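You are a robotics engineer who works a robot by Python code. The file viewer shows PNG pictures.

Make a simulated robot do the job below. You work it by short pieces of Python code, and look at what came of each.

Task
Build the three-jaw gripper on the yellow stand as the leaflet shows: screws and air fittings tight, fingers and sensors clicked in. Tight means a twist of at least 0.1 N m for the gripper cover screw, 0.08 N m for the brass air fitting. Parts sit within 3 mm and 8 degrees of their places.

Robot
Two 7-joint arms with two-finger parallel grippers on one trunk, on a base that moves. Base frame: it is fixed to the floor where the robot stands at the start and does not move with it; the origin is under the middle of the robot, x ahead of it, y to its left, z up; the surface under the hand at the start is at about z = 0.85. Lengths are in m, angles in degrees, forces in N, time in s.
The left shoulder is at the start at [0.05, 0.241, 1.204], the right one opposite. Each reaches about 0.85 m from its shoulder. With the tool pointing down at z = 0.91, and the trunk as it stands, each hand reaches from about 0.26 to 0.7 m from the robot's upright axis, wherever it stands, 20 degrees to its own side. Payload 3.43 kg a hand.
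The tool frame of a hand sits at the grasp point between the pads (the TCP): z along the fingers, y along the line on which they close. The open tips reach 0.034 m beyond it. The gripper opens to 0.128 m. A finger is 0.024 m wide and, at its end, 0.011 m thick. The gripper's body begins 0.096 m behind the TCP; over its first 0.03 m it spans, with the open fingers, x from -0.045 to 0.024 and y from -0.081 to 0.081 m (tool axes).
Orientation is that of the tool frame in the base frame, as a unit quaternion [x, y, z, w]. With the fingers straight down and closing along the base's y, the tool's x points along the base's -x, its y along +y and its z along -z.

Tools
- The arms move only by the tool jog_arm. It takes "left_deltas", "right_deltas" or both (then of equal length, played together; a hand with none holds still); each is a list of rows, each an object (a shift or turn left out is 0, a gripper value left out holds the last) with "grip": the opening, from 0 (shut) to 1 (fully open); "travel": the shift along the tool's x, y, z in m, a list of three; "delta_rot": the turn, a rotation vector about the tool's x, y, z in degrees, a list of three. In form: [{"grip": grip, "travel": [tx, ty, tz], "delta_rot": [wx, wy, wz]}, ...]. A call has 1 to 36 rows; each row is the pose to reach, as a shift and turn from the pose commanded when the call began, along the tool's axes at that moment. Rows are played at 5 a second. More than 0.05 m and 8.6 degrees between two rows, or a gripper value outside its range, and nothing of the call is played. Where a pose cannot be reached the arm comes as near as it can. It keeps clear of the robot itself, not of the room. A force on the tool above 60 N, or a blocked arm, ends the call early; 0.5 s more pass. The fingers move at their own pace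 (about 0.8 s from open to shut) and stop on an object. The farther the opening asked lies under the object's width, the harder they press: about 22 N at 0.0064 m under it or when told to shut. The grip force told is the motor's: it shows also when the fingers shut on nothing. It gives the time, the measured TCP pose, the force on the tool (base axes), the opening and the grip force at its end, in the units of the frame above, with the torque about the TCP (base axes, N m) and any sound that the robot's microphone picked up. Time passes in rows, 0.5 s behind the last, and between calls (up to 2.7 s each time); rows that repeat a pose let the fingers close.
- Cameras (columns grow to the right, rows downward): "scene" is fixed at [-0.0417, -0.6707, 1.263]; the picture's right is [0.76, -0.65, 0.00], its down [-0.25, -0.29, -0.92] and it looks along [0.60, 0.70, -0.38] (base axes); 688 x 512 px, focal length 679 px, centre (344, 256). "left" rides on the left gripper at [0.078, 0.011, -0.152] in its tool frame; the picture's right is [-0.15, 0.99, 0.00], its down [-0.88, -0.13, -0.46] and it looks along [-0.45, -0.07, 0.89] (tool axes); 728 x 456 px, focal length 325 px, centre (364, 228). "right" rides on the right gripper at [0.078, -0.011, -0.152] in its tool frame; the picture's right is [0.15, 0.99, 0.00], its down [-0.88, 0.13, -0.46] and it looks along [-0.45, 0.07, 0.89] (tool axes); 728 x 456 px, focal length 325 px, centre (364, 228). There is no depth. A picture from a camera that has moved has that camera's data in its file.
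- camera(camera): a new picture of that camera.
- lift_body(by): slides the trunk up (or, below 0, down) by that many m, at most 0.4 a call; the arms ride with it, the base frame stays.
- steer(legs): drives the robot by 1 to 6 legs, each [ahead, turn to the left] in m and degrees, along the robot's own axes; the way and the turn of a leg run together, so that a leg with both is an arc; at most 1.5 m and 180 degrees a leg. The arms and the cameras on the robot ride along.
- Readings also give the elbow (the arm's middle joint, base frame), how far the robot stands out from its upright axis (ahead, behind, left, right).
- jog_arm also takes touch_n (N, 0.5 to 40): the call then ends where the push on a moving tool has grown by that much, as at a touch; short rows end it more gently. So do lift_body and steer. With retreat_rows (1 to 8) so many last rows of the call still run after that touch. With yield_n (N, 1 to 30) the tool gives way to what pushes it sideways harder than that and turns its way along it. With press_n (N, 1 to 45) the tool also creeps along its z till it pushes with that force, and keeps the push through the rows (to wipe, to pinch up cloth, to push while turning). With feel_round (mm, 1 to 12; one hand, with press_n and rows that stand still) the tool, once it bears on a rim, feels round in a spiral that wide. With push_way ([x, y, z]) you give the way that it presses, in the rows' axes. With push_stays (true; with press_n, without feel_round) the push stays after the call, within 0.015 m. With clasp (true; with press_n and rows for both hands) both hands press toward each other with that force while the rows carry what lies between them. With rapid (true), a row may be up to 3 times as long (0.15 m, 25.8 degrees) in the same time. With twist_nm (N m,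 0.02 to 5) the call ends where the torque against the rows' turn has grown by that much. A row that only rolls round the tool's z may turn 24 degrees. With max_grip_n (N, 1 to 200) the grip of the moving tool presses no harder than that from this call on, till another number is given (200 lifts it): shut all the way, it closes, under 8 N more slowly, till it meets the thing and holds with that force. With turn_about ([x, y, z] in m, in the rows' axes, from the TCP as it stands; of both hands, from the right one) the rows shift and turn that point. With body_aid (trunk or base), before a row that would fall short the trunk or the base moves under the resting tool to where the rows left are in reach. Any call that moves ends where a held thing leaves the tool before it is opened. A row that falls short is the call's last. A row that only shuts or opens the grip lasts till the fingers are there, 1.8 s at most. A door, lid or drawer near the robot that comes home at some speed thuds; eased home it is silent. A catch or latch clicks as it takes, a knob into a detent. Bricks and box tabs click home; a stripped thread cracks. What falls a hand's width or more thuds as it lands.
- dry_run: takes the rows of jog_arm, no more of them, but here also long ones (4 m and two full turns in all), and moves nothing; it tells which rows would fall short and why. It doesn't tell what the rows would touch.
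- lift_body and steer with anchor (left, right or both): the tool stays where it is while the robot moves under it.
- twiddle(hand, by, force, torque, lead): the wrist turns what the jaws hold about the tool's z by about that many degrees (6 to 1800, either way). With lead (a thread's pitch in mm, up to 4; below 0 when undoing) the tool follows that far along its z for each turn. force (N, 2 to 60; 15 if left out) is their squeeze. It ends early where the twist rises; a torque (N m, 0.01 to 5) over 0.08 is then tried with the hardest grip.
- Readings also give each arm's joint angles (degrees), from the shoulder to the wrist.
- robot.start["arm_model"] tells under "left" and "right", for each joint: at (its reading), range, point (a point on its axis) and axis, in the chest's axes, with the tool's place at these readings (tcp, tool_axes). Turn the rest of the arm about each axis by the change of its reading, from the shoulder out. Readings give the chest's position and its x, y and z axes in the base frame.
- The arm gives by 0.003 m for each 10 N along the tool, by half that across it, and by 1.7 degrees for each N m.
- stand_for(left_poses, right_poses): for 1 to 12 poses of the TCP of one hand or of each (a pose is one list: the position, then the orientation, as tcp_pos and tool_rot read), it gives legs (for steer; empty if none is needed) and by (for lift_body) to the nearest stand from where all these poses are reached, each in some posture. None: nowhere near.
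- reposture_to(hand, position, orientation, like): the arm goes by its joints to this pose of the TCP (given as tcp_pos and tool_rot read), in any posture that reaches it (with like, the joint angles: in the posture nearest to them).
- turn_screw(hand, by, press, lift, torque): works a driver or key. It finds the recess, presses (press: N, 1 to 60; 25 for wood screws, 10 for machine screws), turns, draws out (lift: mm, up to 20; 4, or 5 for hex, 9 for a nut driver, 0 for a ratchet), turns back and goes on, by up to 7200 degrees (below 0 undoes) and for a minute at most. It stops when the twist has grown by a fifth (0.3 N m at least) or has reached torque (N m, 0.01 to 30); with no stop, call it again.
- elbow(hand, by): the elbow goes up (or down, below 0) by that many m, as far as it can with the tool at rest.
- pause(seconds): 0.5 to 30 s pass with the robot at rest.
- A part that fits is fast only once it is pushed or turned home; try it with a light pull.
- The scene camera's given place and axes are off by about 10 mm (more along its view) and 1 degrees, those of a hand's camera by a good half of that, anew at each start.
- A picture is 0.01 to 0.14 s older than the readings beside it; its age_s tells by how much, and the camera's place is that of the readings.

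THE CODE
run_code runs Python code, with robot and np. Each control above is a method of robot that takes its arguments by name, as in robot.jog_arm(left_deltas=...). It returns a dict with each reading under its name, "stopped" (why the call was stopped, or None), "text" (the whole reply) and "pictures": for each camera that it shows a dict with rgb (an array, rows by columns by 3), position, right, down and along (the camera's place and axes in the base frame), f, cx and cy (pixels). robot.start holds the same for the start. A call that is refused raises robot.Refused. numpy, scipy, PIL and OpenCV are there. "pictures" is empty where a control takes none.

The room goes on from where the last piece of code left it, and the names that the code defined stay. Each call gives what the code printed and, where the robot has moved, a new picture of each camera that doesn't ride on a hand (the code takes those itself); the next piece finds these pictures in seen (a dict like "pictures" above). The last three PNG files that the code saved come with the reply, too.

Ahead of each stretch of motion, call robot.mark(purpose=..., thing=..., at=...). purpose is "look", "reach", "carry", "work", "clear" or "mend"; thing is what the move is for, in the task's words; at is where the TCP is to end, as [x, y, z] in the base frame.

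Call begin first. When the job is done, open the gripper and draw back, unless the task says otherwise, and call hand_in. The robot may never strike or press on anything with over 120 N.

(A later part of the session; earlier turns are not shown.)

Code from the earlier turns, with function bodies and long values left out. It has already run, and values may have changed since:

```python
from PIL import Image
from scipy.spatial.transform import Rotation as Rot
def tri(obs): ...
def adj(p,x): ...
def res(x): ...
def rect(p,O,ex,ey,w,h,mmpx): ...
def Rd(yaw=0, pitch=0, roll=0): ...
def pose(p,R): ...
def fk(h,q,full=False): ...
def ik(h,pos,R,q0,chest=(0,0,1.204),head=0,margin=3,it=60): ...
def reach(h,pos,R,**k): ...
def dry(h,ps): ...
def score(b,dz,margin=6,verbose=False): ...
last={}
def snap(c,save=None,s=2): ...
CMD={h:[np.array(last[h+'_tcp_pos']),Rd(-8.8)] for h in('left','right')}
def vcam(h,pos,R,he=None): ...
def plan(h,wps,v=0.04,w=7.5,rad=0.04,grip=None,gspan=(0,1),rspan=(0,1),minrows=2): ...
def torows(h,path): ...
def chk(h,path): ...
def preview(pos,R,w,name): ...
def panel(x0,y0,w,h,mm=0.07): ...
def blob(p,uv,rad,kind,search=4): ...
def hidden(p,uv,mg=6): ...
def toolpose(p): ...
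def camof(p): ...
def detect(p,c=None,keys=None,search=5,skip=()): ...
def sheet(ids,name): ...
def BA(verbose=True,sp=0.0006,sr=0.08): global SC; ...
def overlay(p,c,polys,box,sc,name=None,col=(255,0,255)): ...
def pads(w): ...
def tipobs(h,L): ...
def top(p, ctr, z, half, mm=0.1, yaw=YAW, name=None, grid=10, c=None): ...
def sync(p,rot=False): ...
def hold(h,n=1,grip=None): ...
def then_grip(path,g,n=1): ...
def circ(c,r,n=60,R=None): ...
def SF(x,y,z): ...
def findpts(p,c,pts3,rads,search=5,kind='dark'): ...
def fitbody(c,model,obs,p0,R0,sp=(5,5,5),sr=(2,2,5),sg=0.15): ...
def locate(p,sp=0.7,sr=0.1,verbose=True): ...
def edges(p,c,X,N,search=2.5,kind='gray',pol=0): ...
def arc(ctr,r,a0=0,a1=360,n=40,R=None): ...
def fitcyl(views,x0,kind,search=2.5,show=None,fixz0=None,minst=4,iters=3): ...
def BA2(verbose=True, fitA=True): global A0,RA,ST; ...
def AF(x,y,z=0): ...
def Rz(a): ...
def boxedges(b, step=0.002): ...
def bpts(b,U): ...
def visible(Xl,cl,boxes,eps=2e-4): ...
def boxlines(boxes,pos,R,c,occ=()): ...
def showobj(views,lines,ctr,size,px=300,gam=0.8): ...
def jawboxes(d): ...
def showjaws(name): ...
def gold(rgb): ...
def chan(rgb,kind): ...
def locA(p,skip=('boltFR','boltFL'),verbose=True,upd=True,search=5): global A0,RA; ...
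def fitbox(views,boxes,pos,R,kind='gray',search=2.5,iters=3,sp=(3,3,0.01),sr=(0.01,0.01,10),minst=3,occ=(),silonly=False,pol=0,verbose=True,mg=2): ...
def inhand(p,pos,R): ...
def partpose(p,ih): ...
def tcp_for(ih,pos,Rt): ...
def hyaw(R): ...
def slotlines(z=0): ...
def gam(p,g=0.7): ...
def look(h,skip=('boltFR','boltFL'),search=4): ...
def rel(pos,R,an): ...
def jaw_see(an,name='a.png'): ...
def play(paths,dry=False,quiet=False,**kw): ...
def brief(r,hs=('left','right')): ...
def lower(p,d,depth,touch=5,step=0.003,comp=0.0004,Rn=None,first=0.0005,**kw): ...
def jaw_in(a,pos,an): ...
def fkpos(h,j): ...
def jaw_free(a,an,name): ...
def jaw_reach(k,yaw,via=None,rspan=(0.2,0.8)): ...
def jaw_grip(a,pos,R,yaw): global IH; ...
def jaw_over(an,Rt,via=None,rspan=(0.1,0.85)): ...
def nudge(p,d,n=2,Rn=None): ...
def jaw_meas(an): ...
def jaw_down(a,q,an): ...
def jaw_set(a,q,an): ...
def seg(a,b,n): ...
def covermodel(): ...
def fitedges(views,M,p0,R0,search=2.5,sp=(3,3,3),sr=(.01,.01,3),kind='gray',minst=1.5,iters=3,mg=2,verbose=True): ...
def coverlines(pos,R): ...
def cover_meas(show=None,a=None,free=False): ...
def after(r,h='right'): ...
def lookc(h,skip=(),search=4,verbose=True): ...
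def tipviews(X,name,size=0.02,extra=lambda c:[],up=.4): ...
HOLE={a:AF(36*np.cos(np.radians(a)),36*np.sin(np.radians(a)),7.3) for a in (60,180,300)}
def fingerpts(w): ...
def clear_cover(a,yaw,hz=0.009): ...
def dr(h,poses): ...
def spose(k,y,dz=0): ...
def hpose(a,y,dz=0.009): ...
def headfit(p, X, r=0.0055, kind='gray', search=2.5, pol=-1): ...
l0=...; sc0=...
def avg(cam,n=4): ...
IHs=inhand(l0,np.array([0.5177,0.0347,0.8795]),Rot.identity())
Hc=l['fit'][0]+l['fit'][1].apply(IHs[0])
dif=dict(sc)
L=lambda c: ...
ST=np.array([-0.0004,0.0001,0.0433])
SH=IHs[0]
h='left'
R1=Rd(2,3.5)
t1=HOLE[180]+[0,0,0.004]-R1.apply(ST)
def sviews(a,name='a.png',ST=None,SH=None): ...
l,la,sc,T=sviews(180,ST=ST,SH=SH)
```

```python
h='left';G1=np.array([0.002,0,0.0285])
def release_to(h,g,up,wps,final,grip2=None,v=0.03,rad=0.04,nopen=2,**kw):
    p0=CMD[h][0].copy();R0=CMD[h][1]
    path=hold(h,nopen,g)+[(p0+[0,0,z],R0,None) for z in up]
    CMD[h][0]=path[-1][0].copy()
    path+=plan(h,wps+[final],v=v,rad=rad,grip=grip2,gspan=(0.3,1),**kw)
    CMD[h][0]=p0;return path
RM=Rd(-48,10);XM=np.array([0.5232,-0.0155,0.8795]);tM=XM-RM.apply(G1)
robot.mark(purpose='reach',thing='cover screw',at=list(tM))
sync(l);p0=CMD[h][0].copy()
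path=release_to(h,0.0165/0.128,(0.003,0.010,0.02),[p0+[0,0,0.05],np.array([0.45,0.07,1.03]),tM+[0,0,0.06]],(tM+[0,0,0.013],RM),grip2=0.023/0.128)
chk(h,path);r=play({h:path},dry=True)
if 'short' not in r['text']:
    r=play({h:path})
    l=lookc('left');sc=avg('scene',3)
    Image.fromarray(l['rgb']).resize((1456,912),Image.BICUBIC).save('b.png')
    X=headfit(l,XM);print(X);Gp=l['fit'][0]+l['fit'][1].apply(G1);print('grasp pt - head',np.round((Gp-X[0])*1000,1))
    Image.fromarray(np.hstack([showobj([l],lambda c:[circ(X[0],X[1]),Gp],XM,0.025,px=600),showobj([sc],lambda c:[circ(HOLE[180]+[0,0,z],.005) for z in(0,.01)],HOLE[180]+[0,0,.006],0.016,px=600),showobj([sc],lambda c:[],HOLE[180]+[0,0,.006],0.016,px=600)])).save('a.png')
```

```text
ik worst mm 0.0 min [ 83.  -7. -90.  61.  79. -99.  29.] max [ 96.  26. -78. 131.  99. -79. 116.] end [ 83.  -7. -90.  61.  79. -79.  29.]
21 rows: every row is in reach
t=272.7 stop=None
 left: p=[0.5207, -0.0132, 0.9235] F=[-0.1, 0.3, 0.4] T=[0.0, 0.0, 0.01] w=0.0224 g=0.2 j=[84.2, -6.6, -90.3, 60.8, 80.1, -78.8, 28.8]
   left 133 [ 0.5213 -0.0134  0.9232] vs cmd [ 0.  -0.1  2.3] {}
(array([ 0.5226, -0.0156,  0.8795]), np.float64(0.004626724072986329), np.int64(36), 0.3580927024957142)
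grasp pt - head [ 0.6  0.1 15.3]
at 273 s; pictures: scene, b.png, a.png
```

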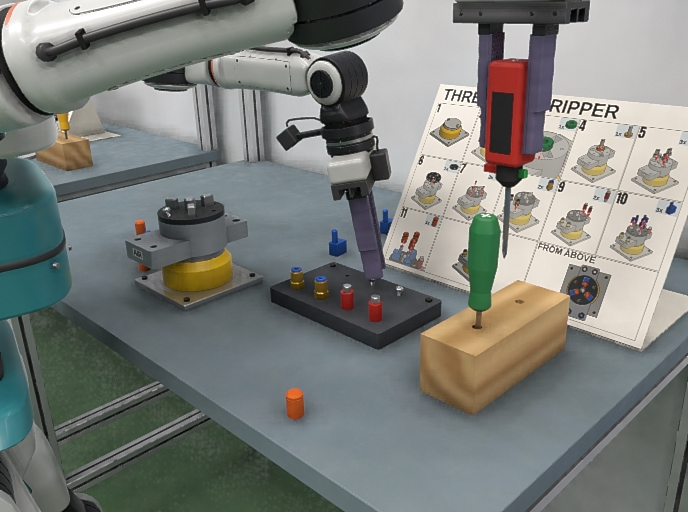

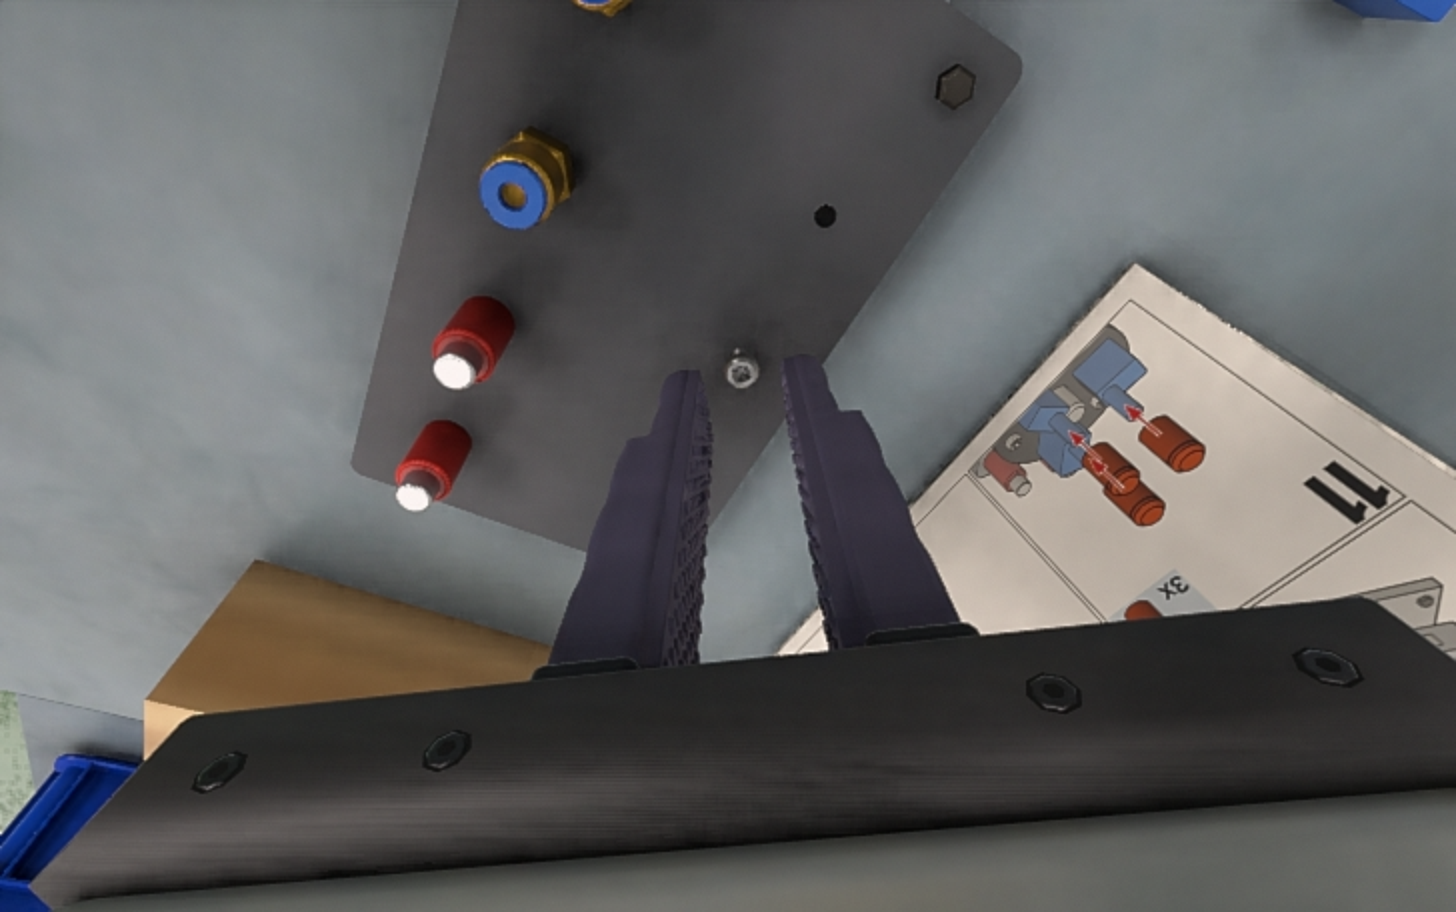

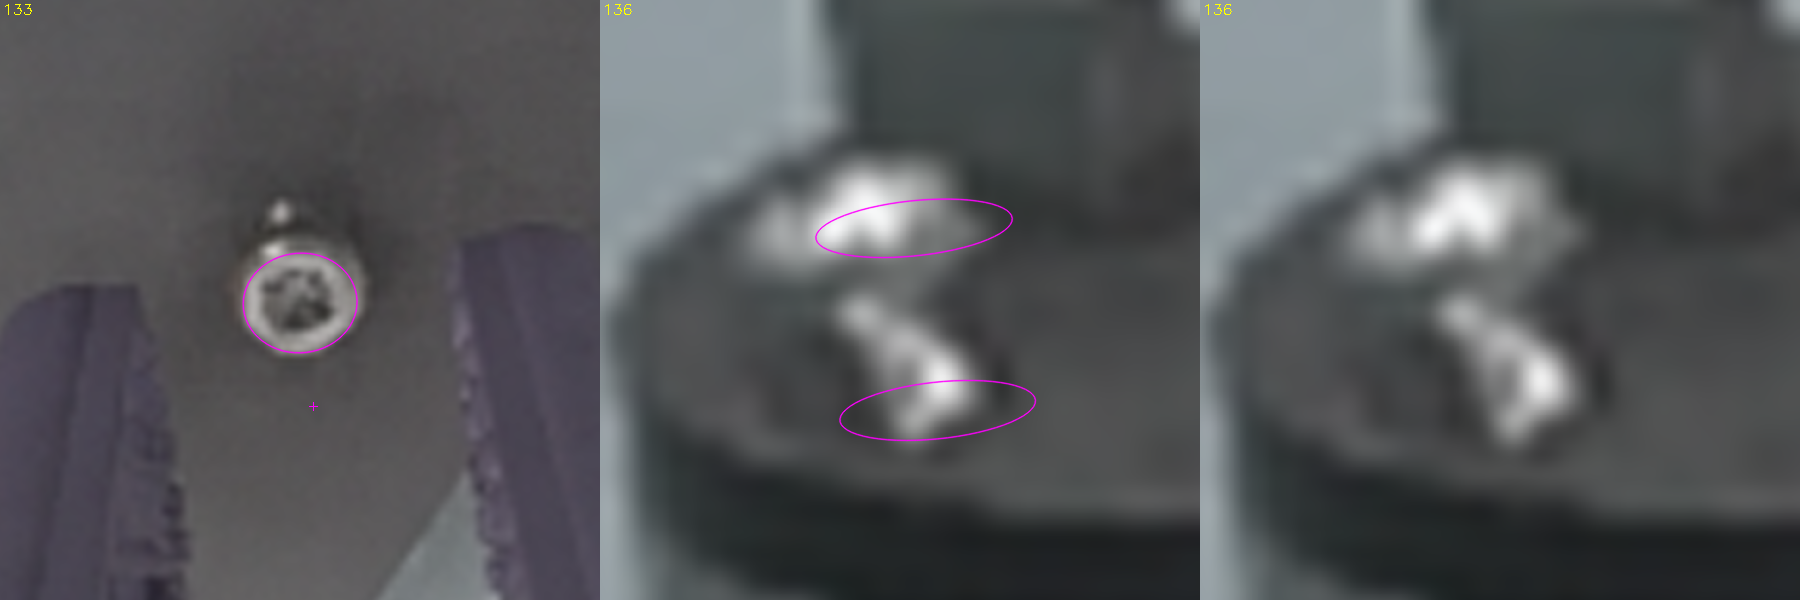

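```python
def pick_screw(l,X,G,a,yaw,pit):
    h='left';sync(l);p0=CMD[h][0].copy();Gp=l['fit'][0]+l['fit'][1].apply(G)
    t=p0+(X-Gp)+[0,0,0.0006]
    r=play({h:then_grip(plan(h,[t],v=0.006,minrows=3),0.0,2)})
    l0=lookc('left');w=last['left_gripper_width']
    ih=inhand(l0,X,Rot.identity());print('in hand',ih[0])
    if not 0.006<w<0.013:return l0,None,None
    SH=ih[0];ST=SH+ih[1].apply([0,0,-0.0154])
    R1=Rd(yaw,pit);t1=HOLE[a]+[0,0,0.010]-R1.apply(ST)
    robot.mark(purpose='carry',thing='cover screw',at=list(t1-[0,0,0.016]))
    sync(l0);p0=CMD[h][0].copy()
    path=release_to(h,None,(0.002,0.007,0.014),[p0+[0,0,0.10],np.r_[(p0[:2]*.35+t1[:2]*.65),1.055],t1+[0,0,0.028]],(t1,R1),nopen=0,rad=0.05)
    chk(h,path);r=play({h:path})
    return l0,SH,ST
l0,SH,ST=pick_screw(l,np.array([0.5219,-0.0148,0.8795]),G1,60,-62,10)
if SH is not None:
    l,la,sc,T=sviews(60,ST=ST,SH=SH)
    Image.fromarray(l['rgb']).resize((1456,912),Image.BICUBIC).save('b.png')
```

```text
t=274.8 stop=None
 left: p=[0.5192, -0.0116, 0.9069] F=[-0.2, 0.0, 0.3] T=[0.03, -0.02, 0.01] w=0.0099 g=21.9 j=[82.6, -6.6, -91.0, 60.7, 78.9, -77.6, 29.1]
   left 137 [ 0.5197 -0.0118  0.9072] vs cmd [-0.3  0.8 -1.3] {}
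in hand [ 0.0011 -0.0004  0.0279]
ik worst mm 0.1 min [ 83.  -7. -91.  61.  79. -93.  28.] max [ 94.  45. -76. 133.  95. -77.  37.] end [ 89.  45. -78. 133.  92. -90.  35.]
t=279.2 stop=None
 left: p=[0.3753, 0.2449, 1.019] F=[-0.1, 0.2, -0.3] T=[-0.03, 0.0, -0.02] w=0.0099 g=21.6 j=[89.0, 46.1, -78.1, 133.4, 91.6, -90.4, 34.1]
   left 138 [0.376  0.2452 1.0192] vs cmd [-0.5  2.7 -0.6] {'boltNL': 0.1, 'boltFL': 0.1, 'AairL': 0.0, 'AairR': 0.1, 'AsL': 0.0}
tip-hole mm [-0.5   2.87  9.4 ]
at 279 s; pictures: scene, a.png, b.png
```

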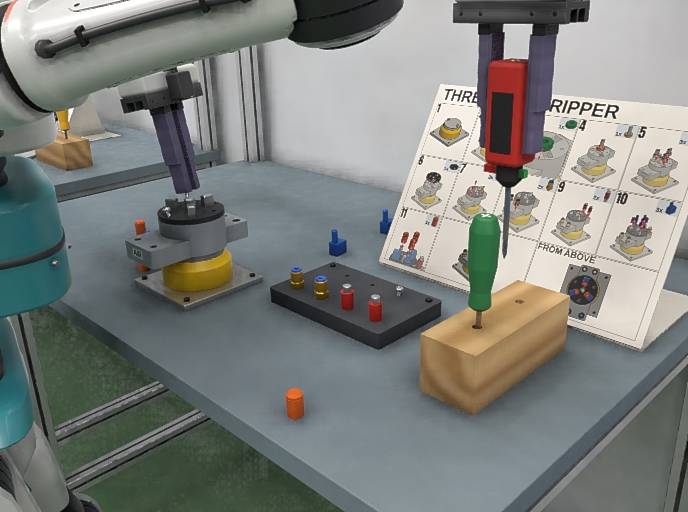

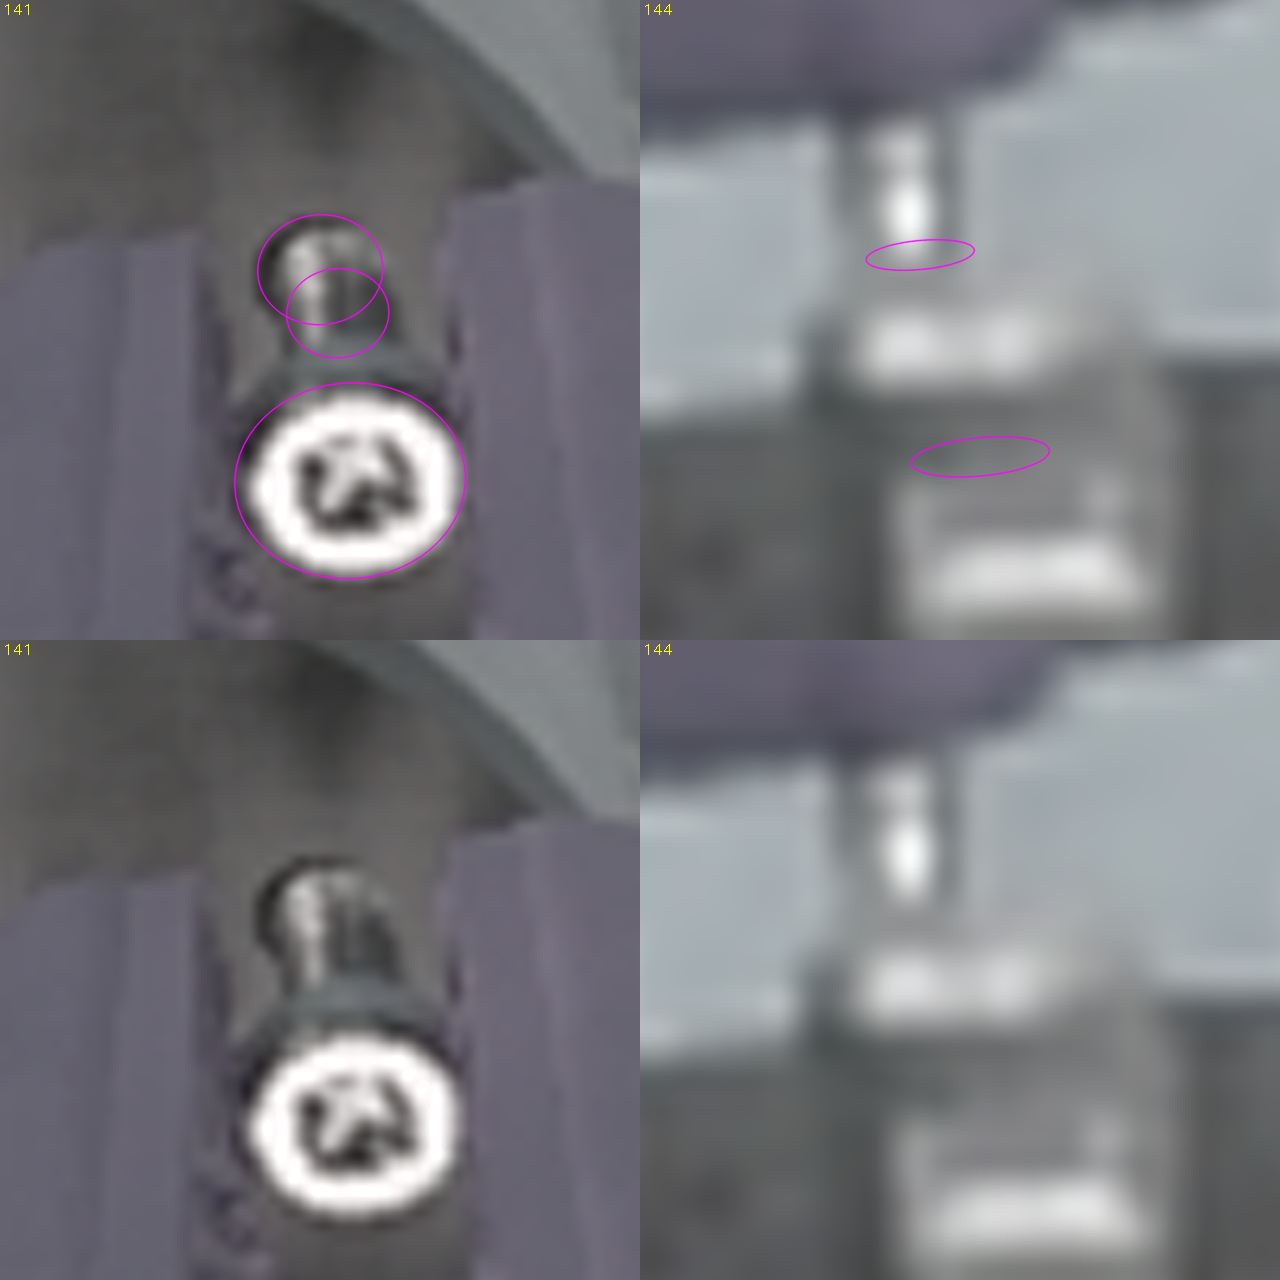

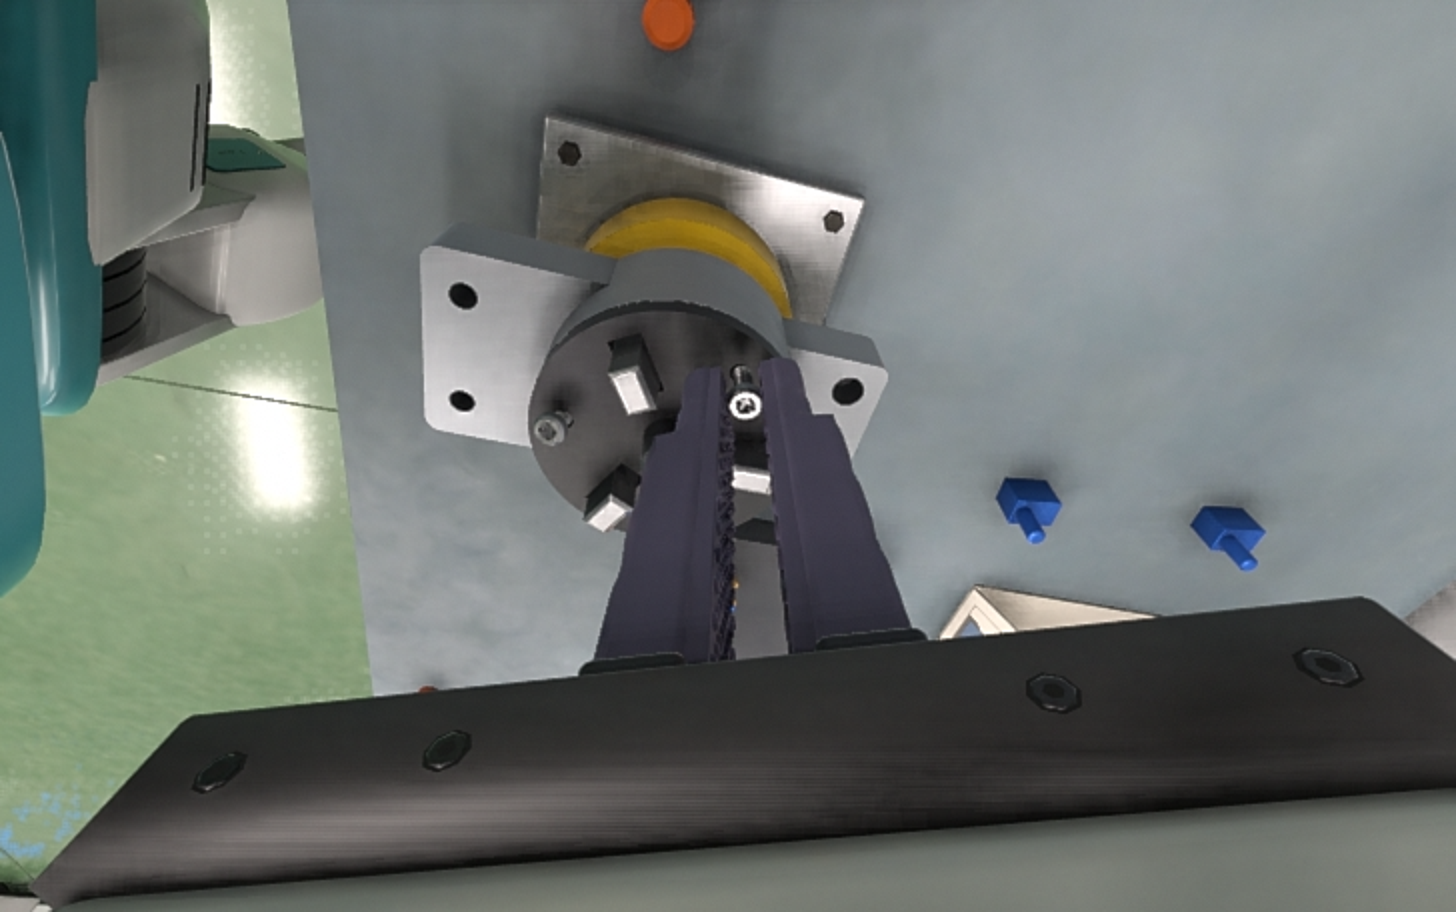

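```python
ST=ST+l['fit'][1].inv().apply([-0.0003,0.0006,-0.0021])
T=l['fit'][0]+l['fit'][1].apply(ST)
d=HOLE[60]+[0,0,0.0035]-T
sync(l);r=play({'left':plan('left',[CMD['left'][0]+d],v=0.003,minrows=3)})
l,la,sc,T=sviews(60,ST=ST,SH=SH)
```

```text
t=280.2 stop=None
 left: p=[0.3773, 0.2394, 1.0155] F=[-0.4, 0.1, -0.7] T=[0.0, 0.03, -0.01] w=0.0099 g=21.8 j=[88.6, 45.0, -78.6, 132.7, 90.7, -90.2, 34.6]
   left 145 [0.3776 0.2399 1.0159] vs cmd [ 0.8 -1.7  0.5] {'boltNL': 0.2, 'boltFL': 0.1, 'AairL': 0.1, 'AairR': 0.1, 'AsL': 0.0}
tip-hole mm [ 0.78 -1.74  3.96]
at 280 s; pictures: scene, a.png
```

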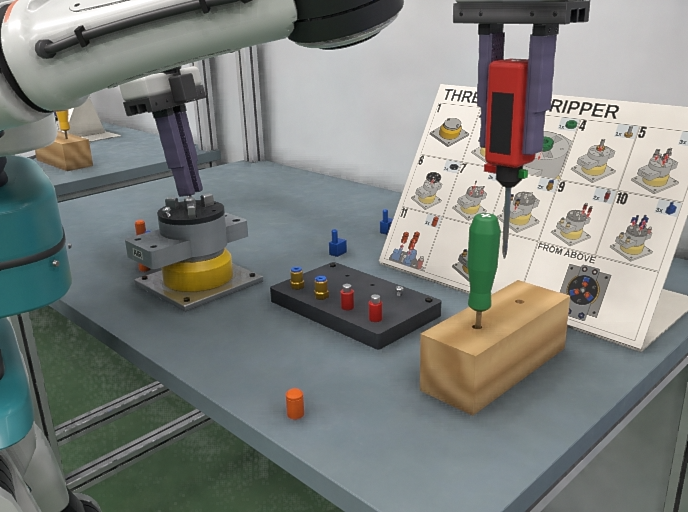

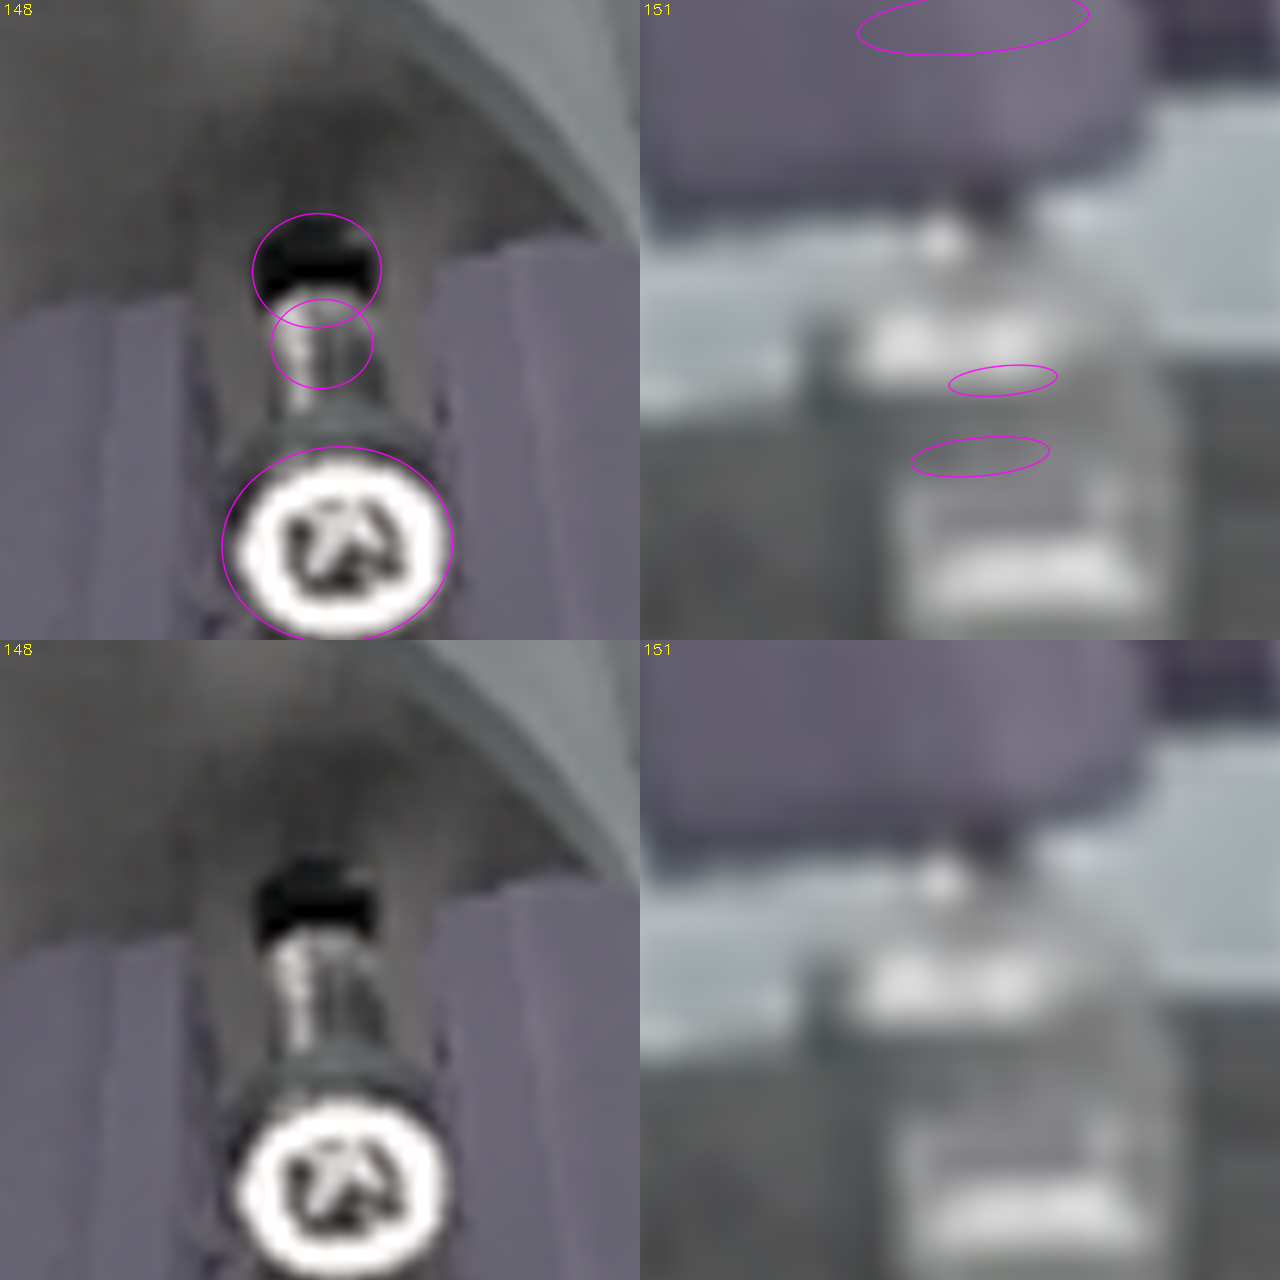

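```python
ST=ST+l['fit'][1].inv().apply([-0.0002,0.0004,0])
def settle(h,pt,X,zh,tol=0.00055,n=3,skip=(),gain=1.0):
    l=lookc(h,skip)
    for i in range(n+1):
        T=l['fit'][0]+l['fit'][1].apply(pt);d=X-T;print('  err mm',np.round(-d*1000,2))
        if np.linalg.norm(d[:2])<tol or i==n:break
        dz=max(-0.001,min(0,zh+d[2]))
        nudge(l,np.array([d[0]*gain,d[1]*gain,dz]));l=lookc(h,skip)
    return l,d
l,d=settle('left',ST,HOLE[60],0.002,tol=0.0006,n=2)
if np.linalg.norm(d[:2])<0.0008:
    r=lower(l,d,-d[2]+0.007,touch=3,step=0.0015,comp=0.0)
l,la,sc,T=sviews(60,ST=ST,SH=SH)
```

```text
left 152 [0.3776 0.2399 1.0159] vs cmd [ 0.8 -1.7  0.5] {'boltNL': 0.2, 'boltFL': 0.1, 'AairL': 0.1, 'AairR': 0.1, 'AsL': 0.0}
  err mm [ 0.58 -1.33  3.96]
  nudge mm [-0.58  1.33 -1.  ]
   left 153 [0.376  0.2412 1.0157] vs cmd [-1.  -0.1  0.8] {'boltNL': 0.2, 'boltFL': 0.1, 'AairL': 0.1, 'AairR': 0.1, 'AsL': 0.1}
  err mm [-0.94 -0.15  3.76]
  nudge mm [ 0.94  0.15 -1.  ]
   left 154 [0.3768 0.2413 1.014 ] vs cmd [-0.2 -0.  -0.7] {'boltNL': 0.2, 'boltFL': 0.1, 'AairL': 0.1, 'AairR': 0.1, 'AsL': 0.1}
  err mm [-0.22  0.02  2.1 ]
  shift mm [ 0.22 -0.02  0.  ]
t=282.7 stop=stopped in row 4 (left hand): the force on the tool changed by as much as was asked; the commanded pose now lies on the row's line, as far along as the tool got
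 left: p=[0.3791, 0.2398, 1.0122] F=[0.1, -0.1, 0.1] T=[0.01, 0.02, 0.0] w=0.0099 g=22.1 j=[88.1, 45.2, -78.8, 132.7, 90.1, -90.0, 34.2]
   left 155 [0.3785 0.2403 1.0126] vs cmd [ 1.5 -1.   0.4] {'boltNL': 0.2, 'boltFL': 0.1, 'AairL': 0.1, 'AairR': 0.1, 'AsL': 0.0}
tip-hole mm [ 1.45 -0.92  0.68]
at 283 s; pictures: scene, a.png
```

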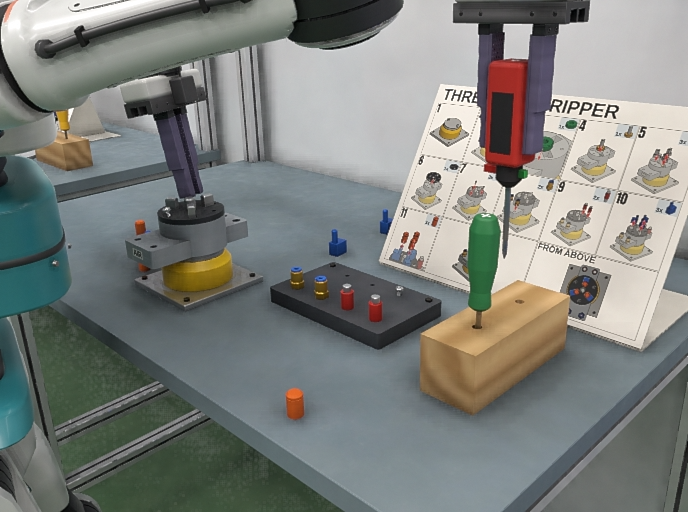

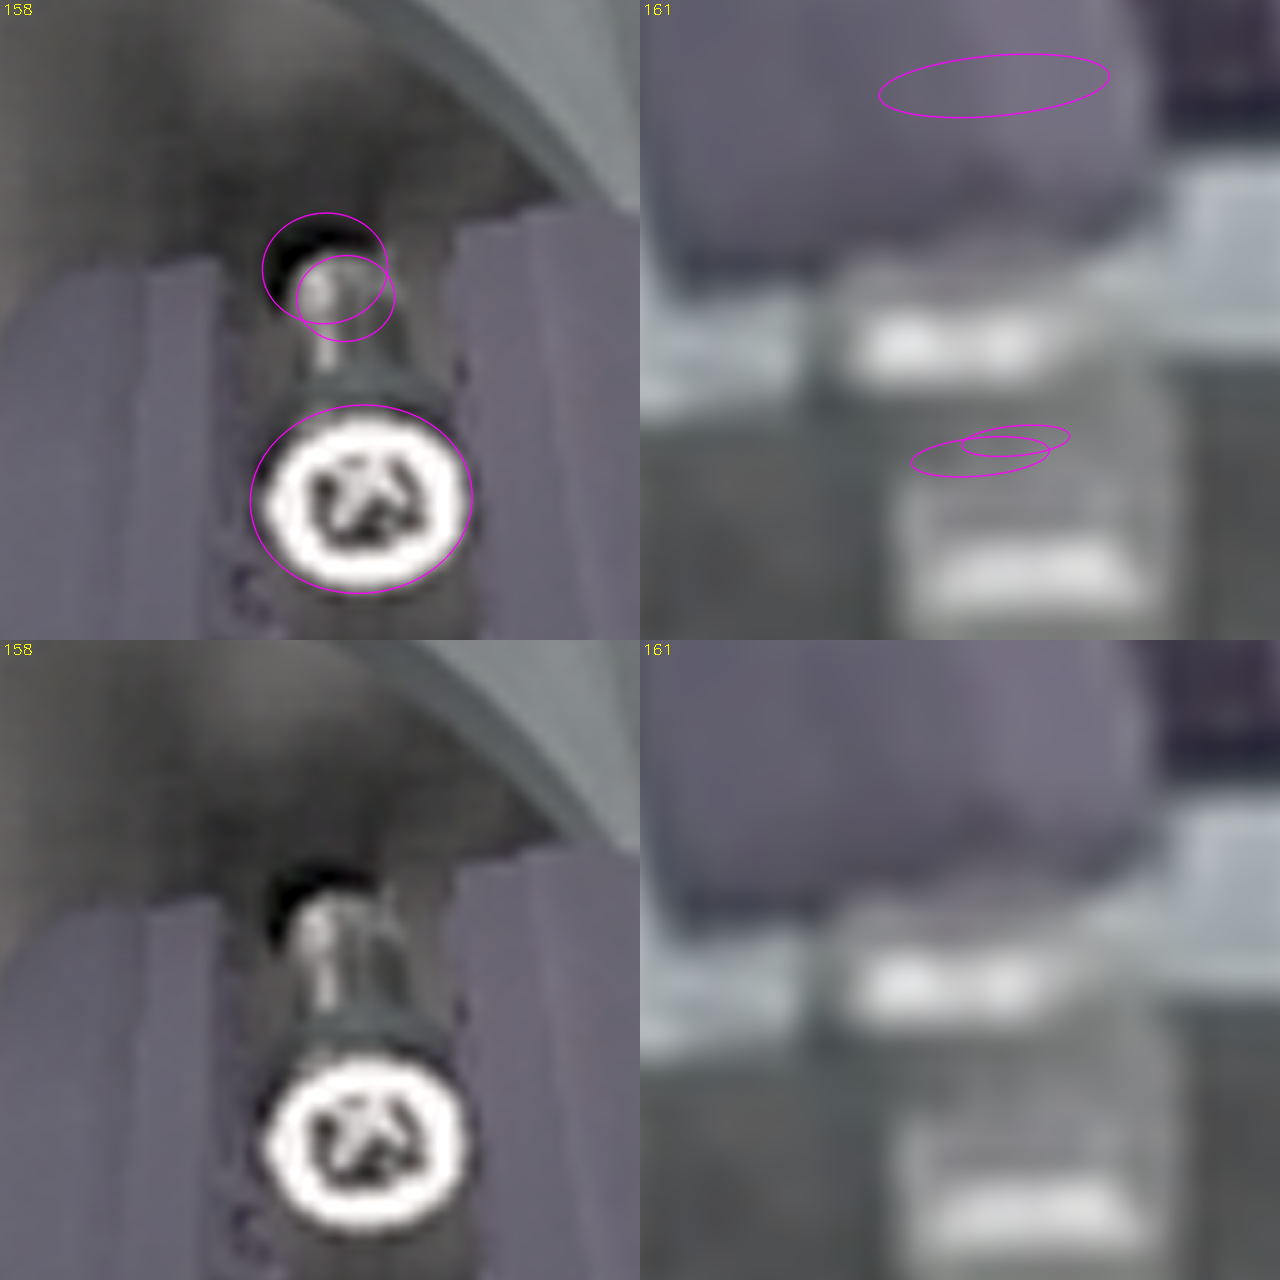

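```python
robot.mark(purpose='mend',thing='cover screw',at=list(l['fit'][0]+[-0.0015,0.001,-0.008]))
l,d=settle('left',ST,HOLE[60],0.001,tol=0.0006,n=2)
if np.linalg.norm(d[:2])<0.0008:
    r=lower(l,d*0,-d[2]+0.007,touch=4,step=0.0015,comp=0.0,first=0.001)
l,la,sc,T=sviews(60,ST=ST,SH=SH)
```

```text
left 162 [0.3785 0.2403 1.0126] vs cmd [ 1.5 -1.   0.4] {'boltNL': 0.2, 'boltFL': 0.1, 'AairL': 0.1, 'AairR': 0.1, 'AsL': 0.0}
  err mm [ 1.46 -0.93  0.68]
  nudge mm [-1.46  0.93  0.  ]
   left 163 [0.377  0.2418 1.0126] vs cmd [-0.   0.5 -0. ] {'boltNL': 0.2, 'boltFL': 0.1, 'AairL': 0.1, 'AairR': 0.1, 'AsL': 0.1}
  err mm [0.03 0.44 0.65]
  shift mm [-0. -0.  0.]
t=284.7 stop=None
 left: p=[0.3759, 0.242, 1.0045] F=[-0.9, 0.2, -0.8] T=[0.02, 0.03, 0.01] w=0.0099 g=22.1 j=[87.1, 45.7, -79.5, 133.5, 88.7, -89.3, 34.4]
   left 164 [0.3763 0.242  1.0048] vs cmd [-0.7  0.2 -0.1] {'boltNL': 0.2, 'boltFL': 0.2, 'AairL': 0.1, 'AairR': 0.0, 'AsL': 0.0}
tip-hole mm [-0.64  0.68 -7.14]
at 285 s; pictures: scene, a.png
```

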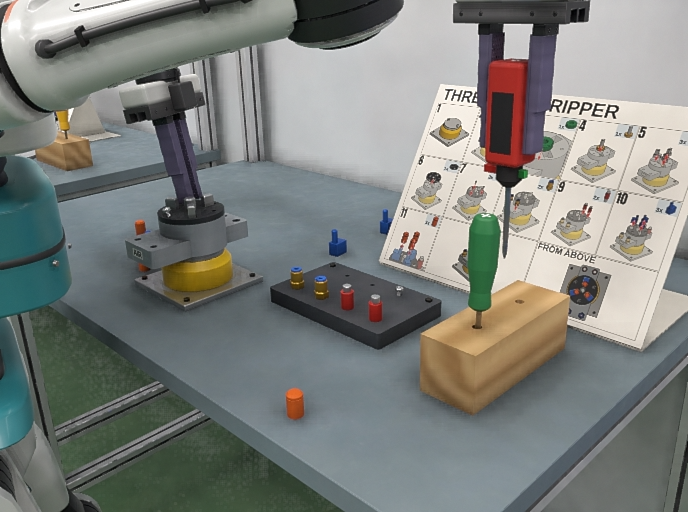

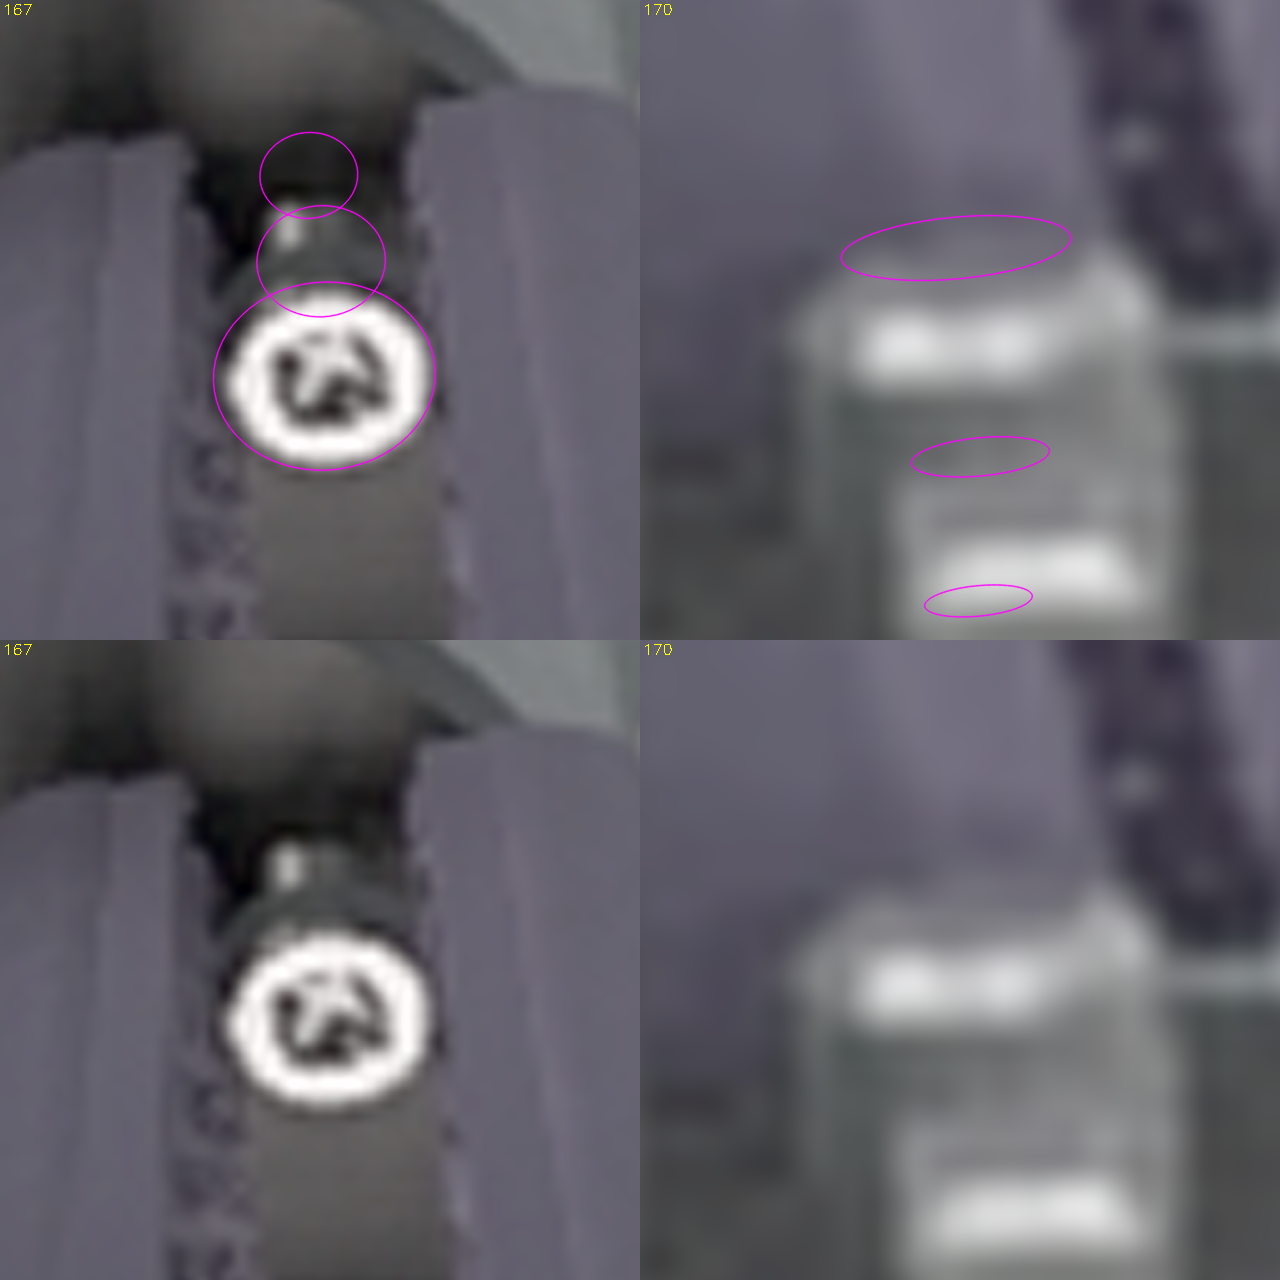

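```python
h='left';G2=np.array([0.003,0,0.029])
RR=Rd(-52,15);XR=np.array([0.5270,-0.0645,0.8795]);tR=XR-RR.apply(G2)
robot.mark(purpose='reach',thing='cover screw',at=list(tR))
sync(l);p0=CMD[h][0].copy()
path=release_to(h,0.016/0.128,(0.003,0.010,0.02),[p0+[0,0,0.055],np.array([0.46,0.06,1.04]),tR+[0,0,0.06]],(tR+[0,0,0.013],RR),grip2=0.023/0.128)
chk(h,path);r=play({h:path},dry=True)
if 'short' not in r['text']:
    r=play({h:path})
    l=lookc('left');sc=avg('scene',3)
    Image.fromarray(l['rgb']).resize((1456,912),Image.BICUBIC).save('b.png')
    X=headfit(l,XR+[0,0,.002],r=.0046);print(X);Gp=l['fit'][0]+l['fit'][1].apply(G2);print('grasp pt - head',np.round((Gp-X[0])*1000,1))
    Image.fromarray(np.hstack([showobj([l],lambda c:[circ(X[0],X[1]),Gp],XR,0.025,px=600),showobj([sc],lambda c:[],AF(0,0,15),0.05,px=600)])).save('a.png')
```

```text
ik worst mm 0.0 min [ 83. -13. -90.  53.  77. -93.  23.] max [ 93.  45. -75. 133.  97. -74.  38.] end [ 83. -13. -90.  53.  77. -74.  24.]
23 rows: every row is in reach
t=290.1 stop=None
 left: p=[0.5255, -0.0621, 0.9228] F=[-0.4, 0.2, 0.5] T=[0.03, 0.01, -0.01] w=0.0227 g=0.0 j=[82.1, -13.7, -88.6, 52.0, 76.0, -74.2, 23.2]
   left 171 [ 0.5249 -0.0636  0.9233] vs cmd [ 0.7 -2.7  2.1] {'trR': 0.1}
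(array([ 0.5268, -0.0653,  0.8815]), np.float64(0.005146498050804674), np.int64(33), 0.4178188085938901)
grasp pt - head [ 0.9 -1.8 13. ]
at 290 s; pictures: scene, b.png, a.png
```

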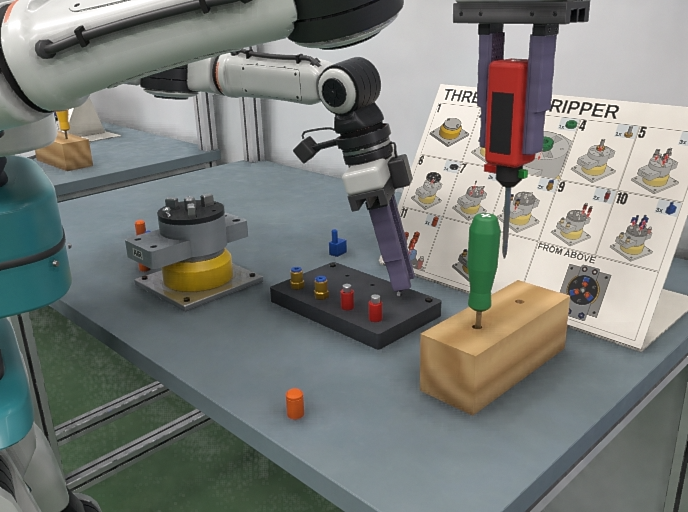

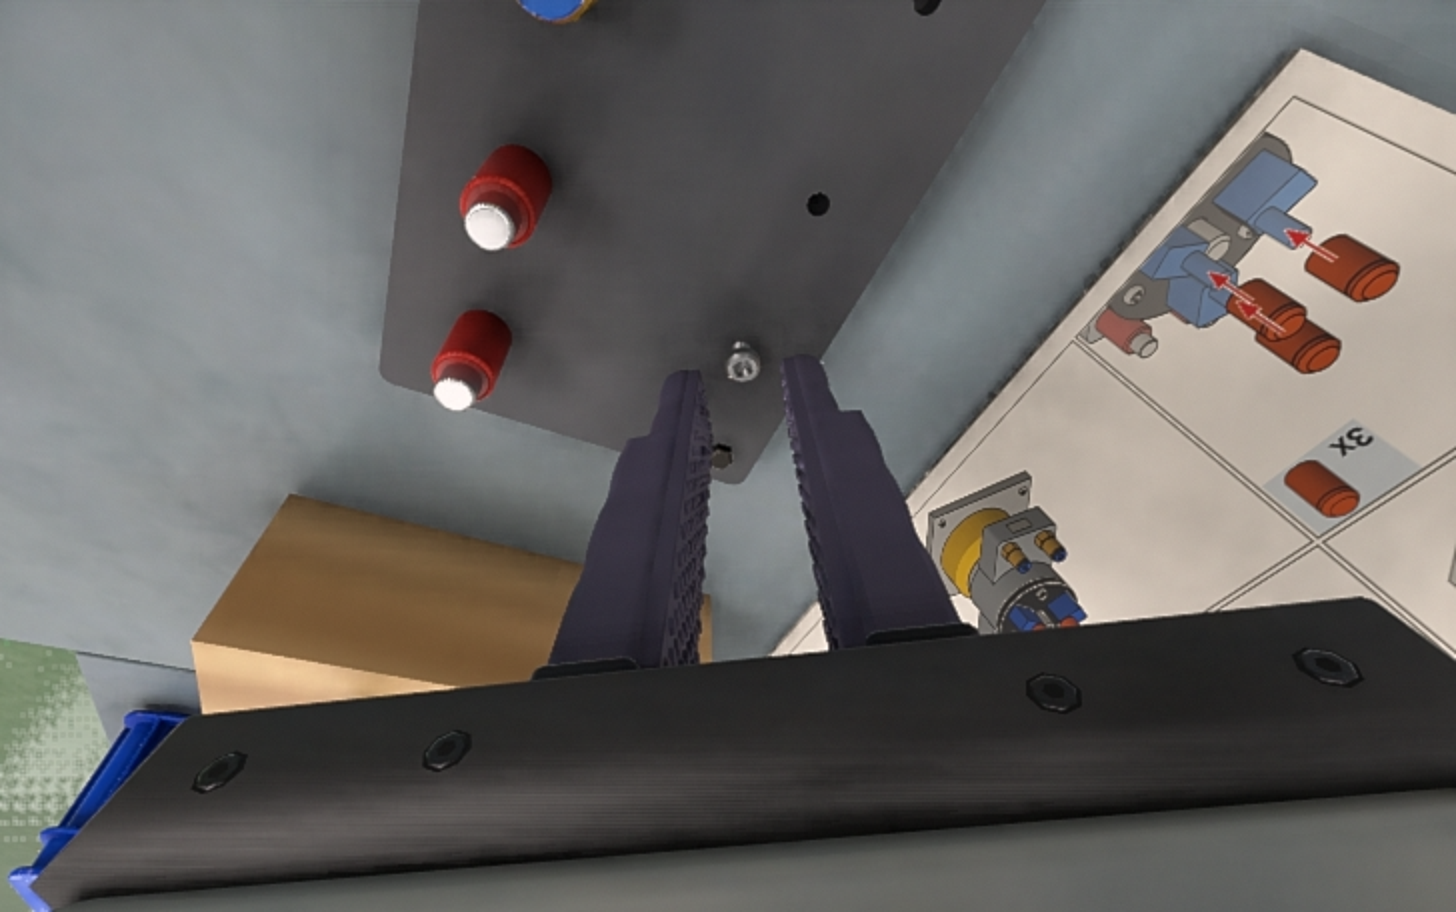

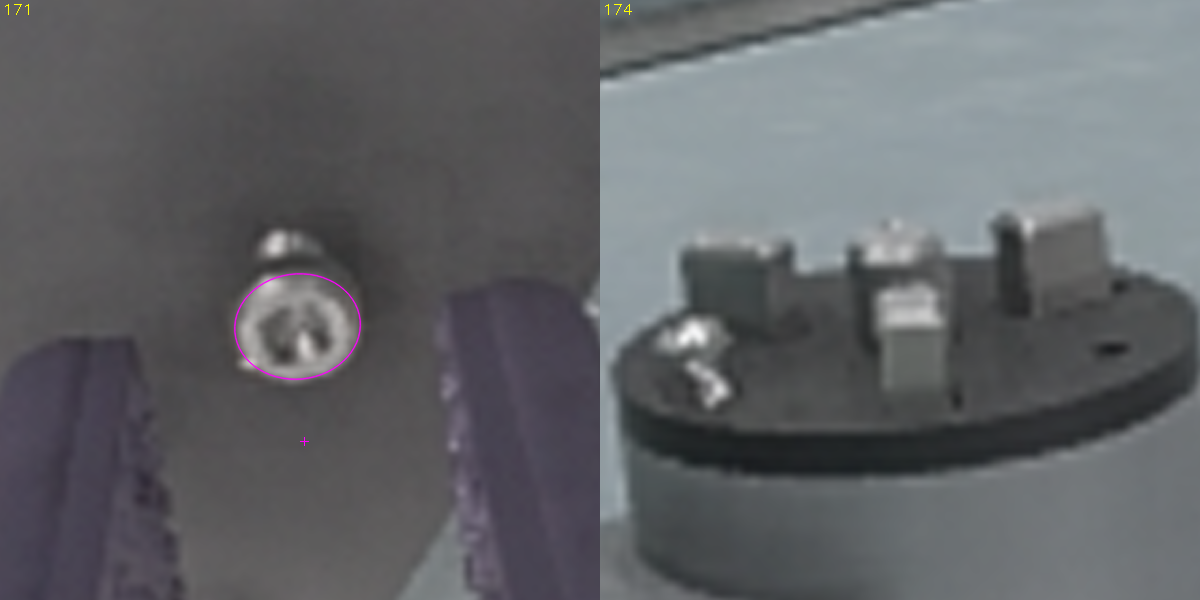

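```python
def pick_screw(l,X,G,a,yaw,pit):
    h='left';sync(l);p0=CMD[h][0].copy();Gp=l['fit'][0]+l['fit'][1].apply(G)
    t=p0+(X-Gp)+[0,0,0.0012]
    r=play({h:then_grip(plan(h,[t],v=0.006,minrows=3),0.0,2)})
    l0=lookc('left');w=last['left_gripper_width']
    ih=inhand(l0,X,Rot.identity());print('in hand',ih[0])
    if not 0.006<w<0.013:return l0,None,None
    SH=ih[0];ST=SH+ih[1].apply([0,0,-0.0175])
    R1=Rd(yaw,pit);t1=HOLE[a]+[0,0,0.006]-R1.apply(ST)
    robot.mark(purpose='carry',thing='cover screw',at=list(t1-[0,0,0.013]))
    sync(l0);p0=CMD[h][0].copy()
    path=release_to(h,None,(0.002,0.007,0.014),[p0+[0,0,0.09],np.r_[(p0[:2]*.35+t1[:2]*.65),1.05],t1+[0,0,0.028]],(t1,R1),nopen=0,rad=0.05)
    path+=[path[-1]]
    chk(h,path);r=play({h:path})
    return l0,SH,ST
l0,SH,ST=pick_screw(l,np.array([0.5270,-0.0656,0.8795]),G2,300,-56,15)
if SH is not None:
    l,la,sc,T=sviews(300,ST=ST,SH=SH)
    Image.fromarray(l['rgb']).resize((1456,912),Image.BICUBIC).save('b.png')
```

```text
t=291.8 stop=None
 left: p=[0.5235, -0.0594, 0.9078] F=[0.3, -0.7, 0.9] T=[0.01, 0.02, -0.02] w=0.01 g=22.0 j=[80.6, -13.0, -89.2, 52.8, 75.0, -73.1, 23.7]
   left 175 [ 0.5242 -0.0593  0.9081] vs cmd [ 0.   2.8 -1.4] {}
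in hand [ 0.0009 -0.0016  0.0294]
ik worst mm 0.0 min [ 81. -13. -89.  53.  75. -91.  24.] max [ 92.  35. -76. 130.  88. -73.  47.] end [ 88.  35. -78. 130.  84. -89.  47.]
t=295.9 stop=None
 left: p=[0.3801, 0.1849, 1.0178] F=[-0.7, -0.1, -0.2] T=[-0.01, 0.01, 0.0] w=0.01 g=21.8 j=[88.1, 35.7, -79.5, 130.5, 83.9, -88.2, 47.2]
   left 176 [0.3803 0.1852 1.0183] vs cmd [-1.5  1.8 -0.6] {'boltFL': 0.1, 'or3': 0.6, 'AairL': 0.1, 'AairR': 0.0, 'AsL': 0.1}
tip-hole mm [-1.52  1.95  5.42]
at 296 s; pictures: scene, a.png, b.png
```

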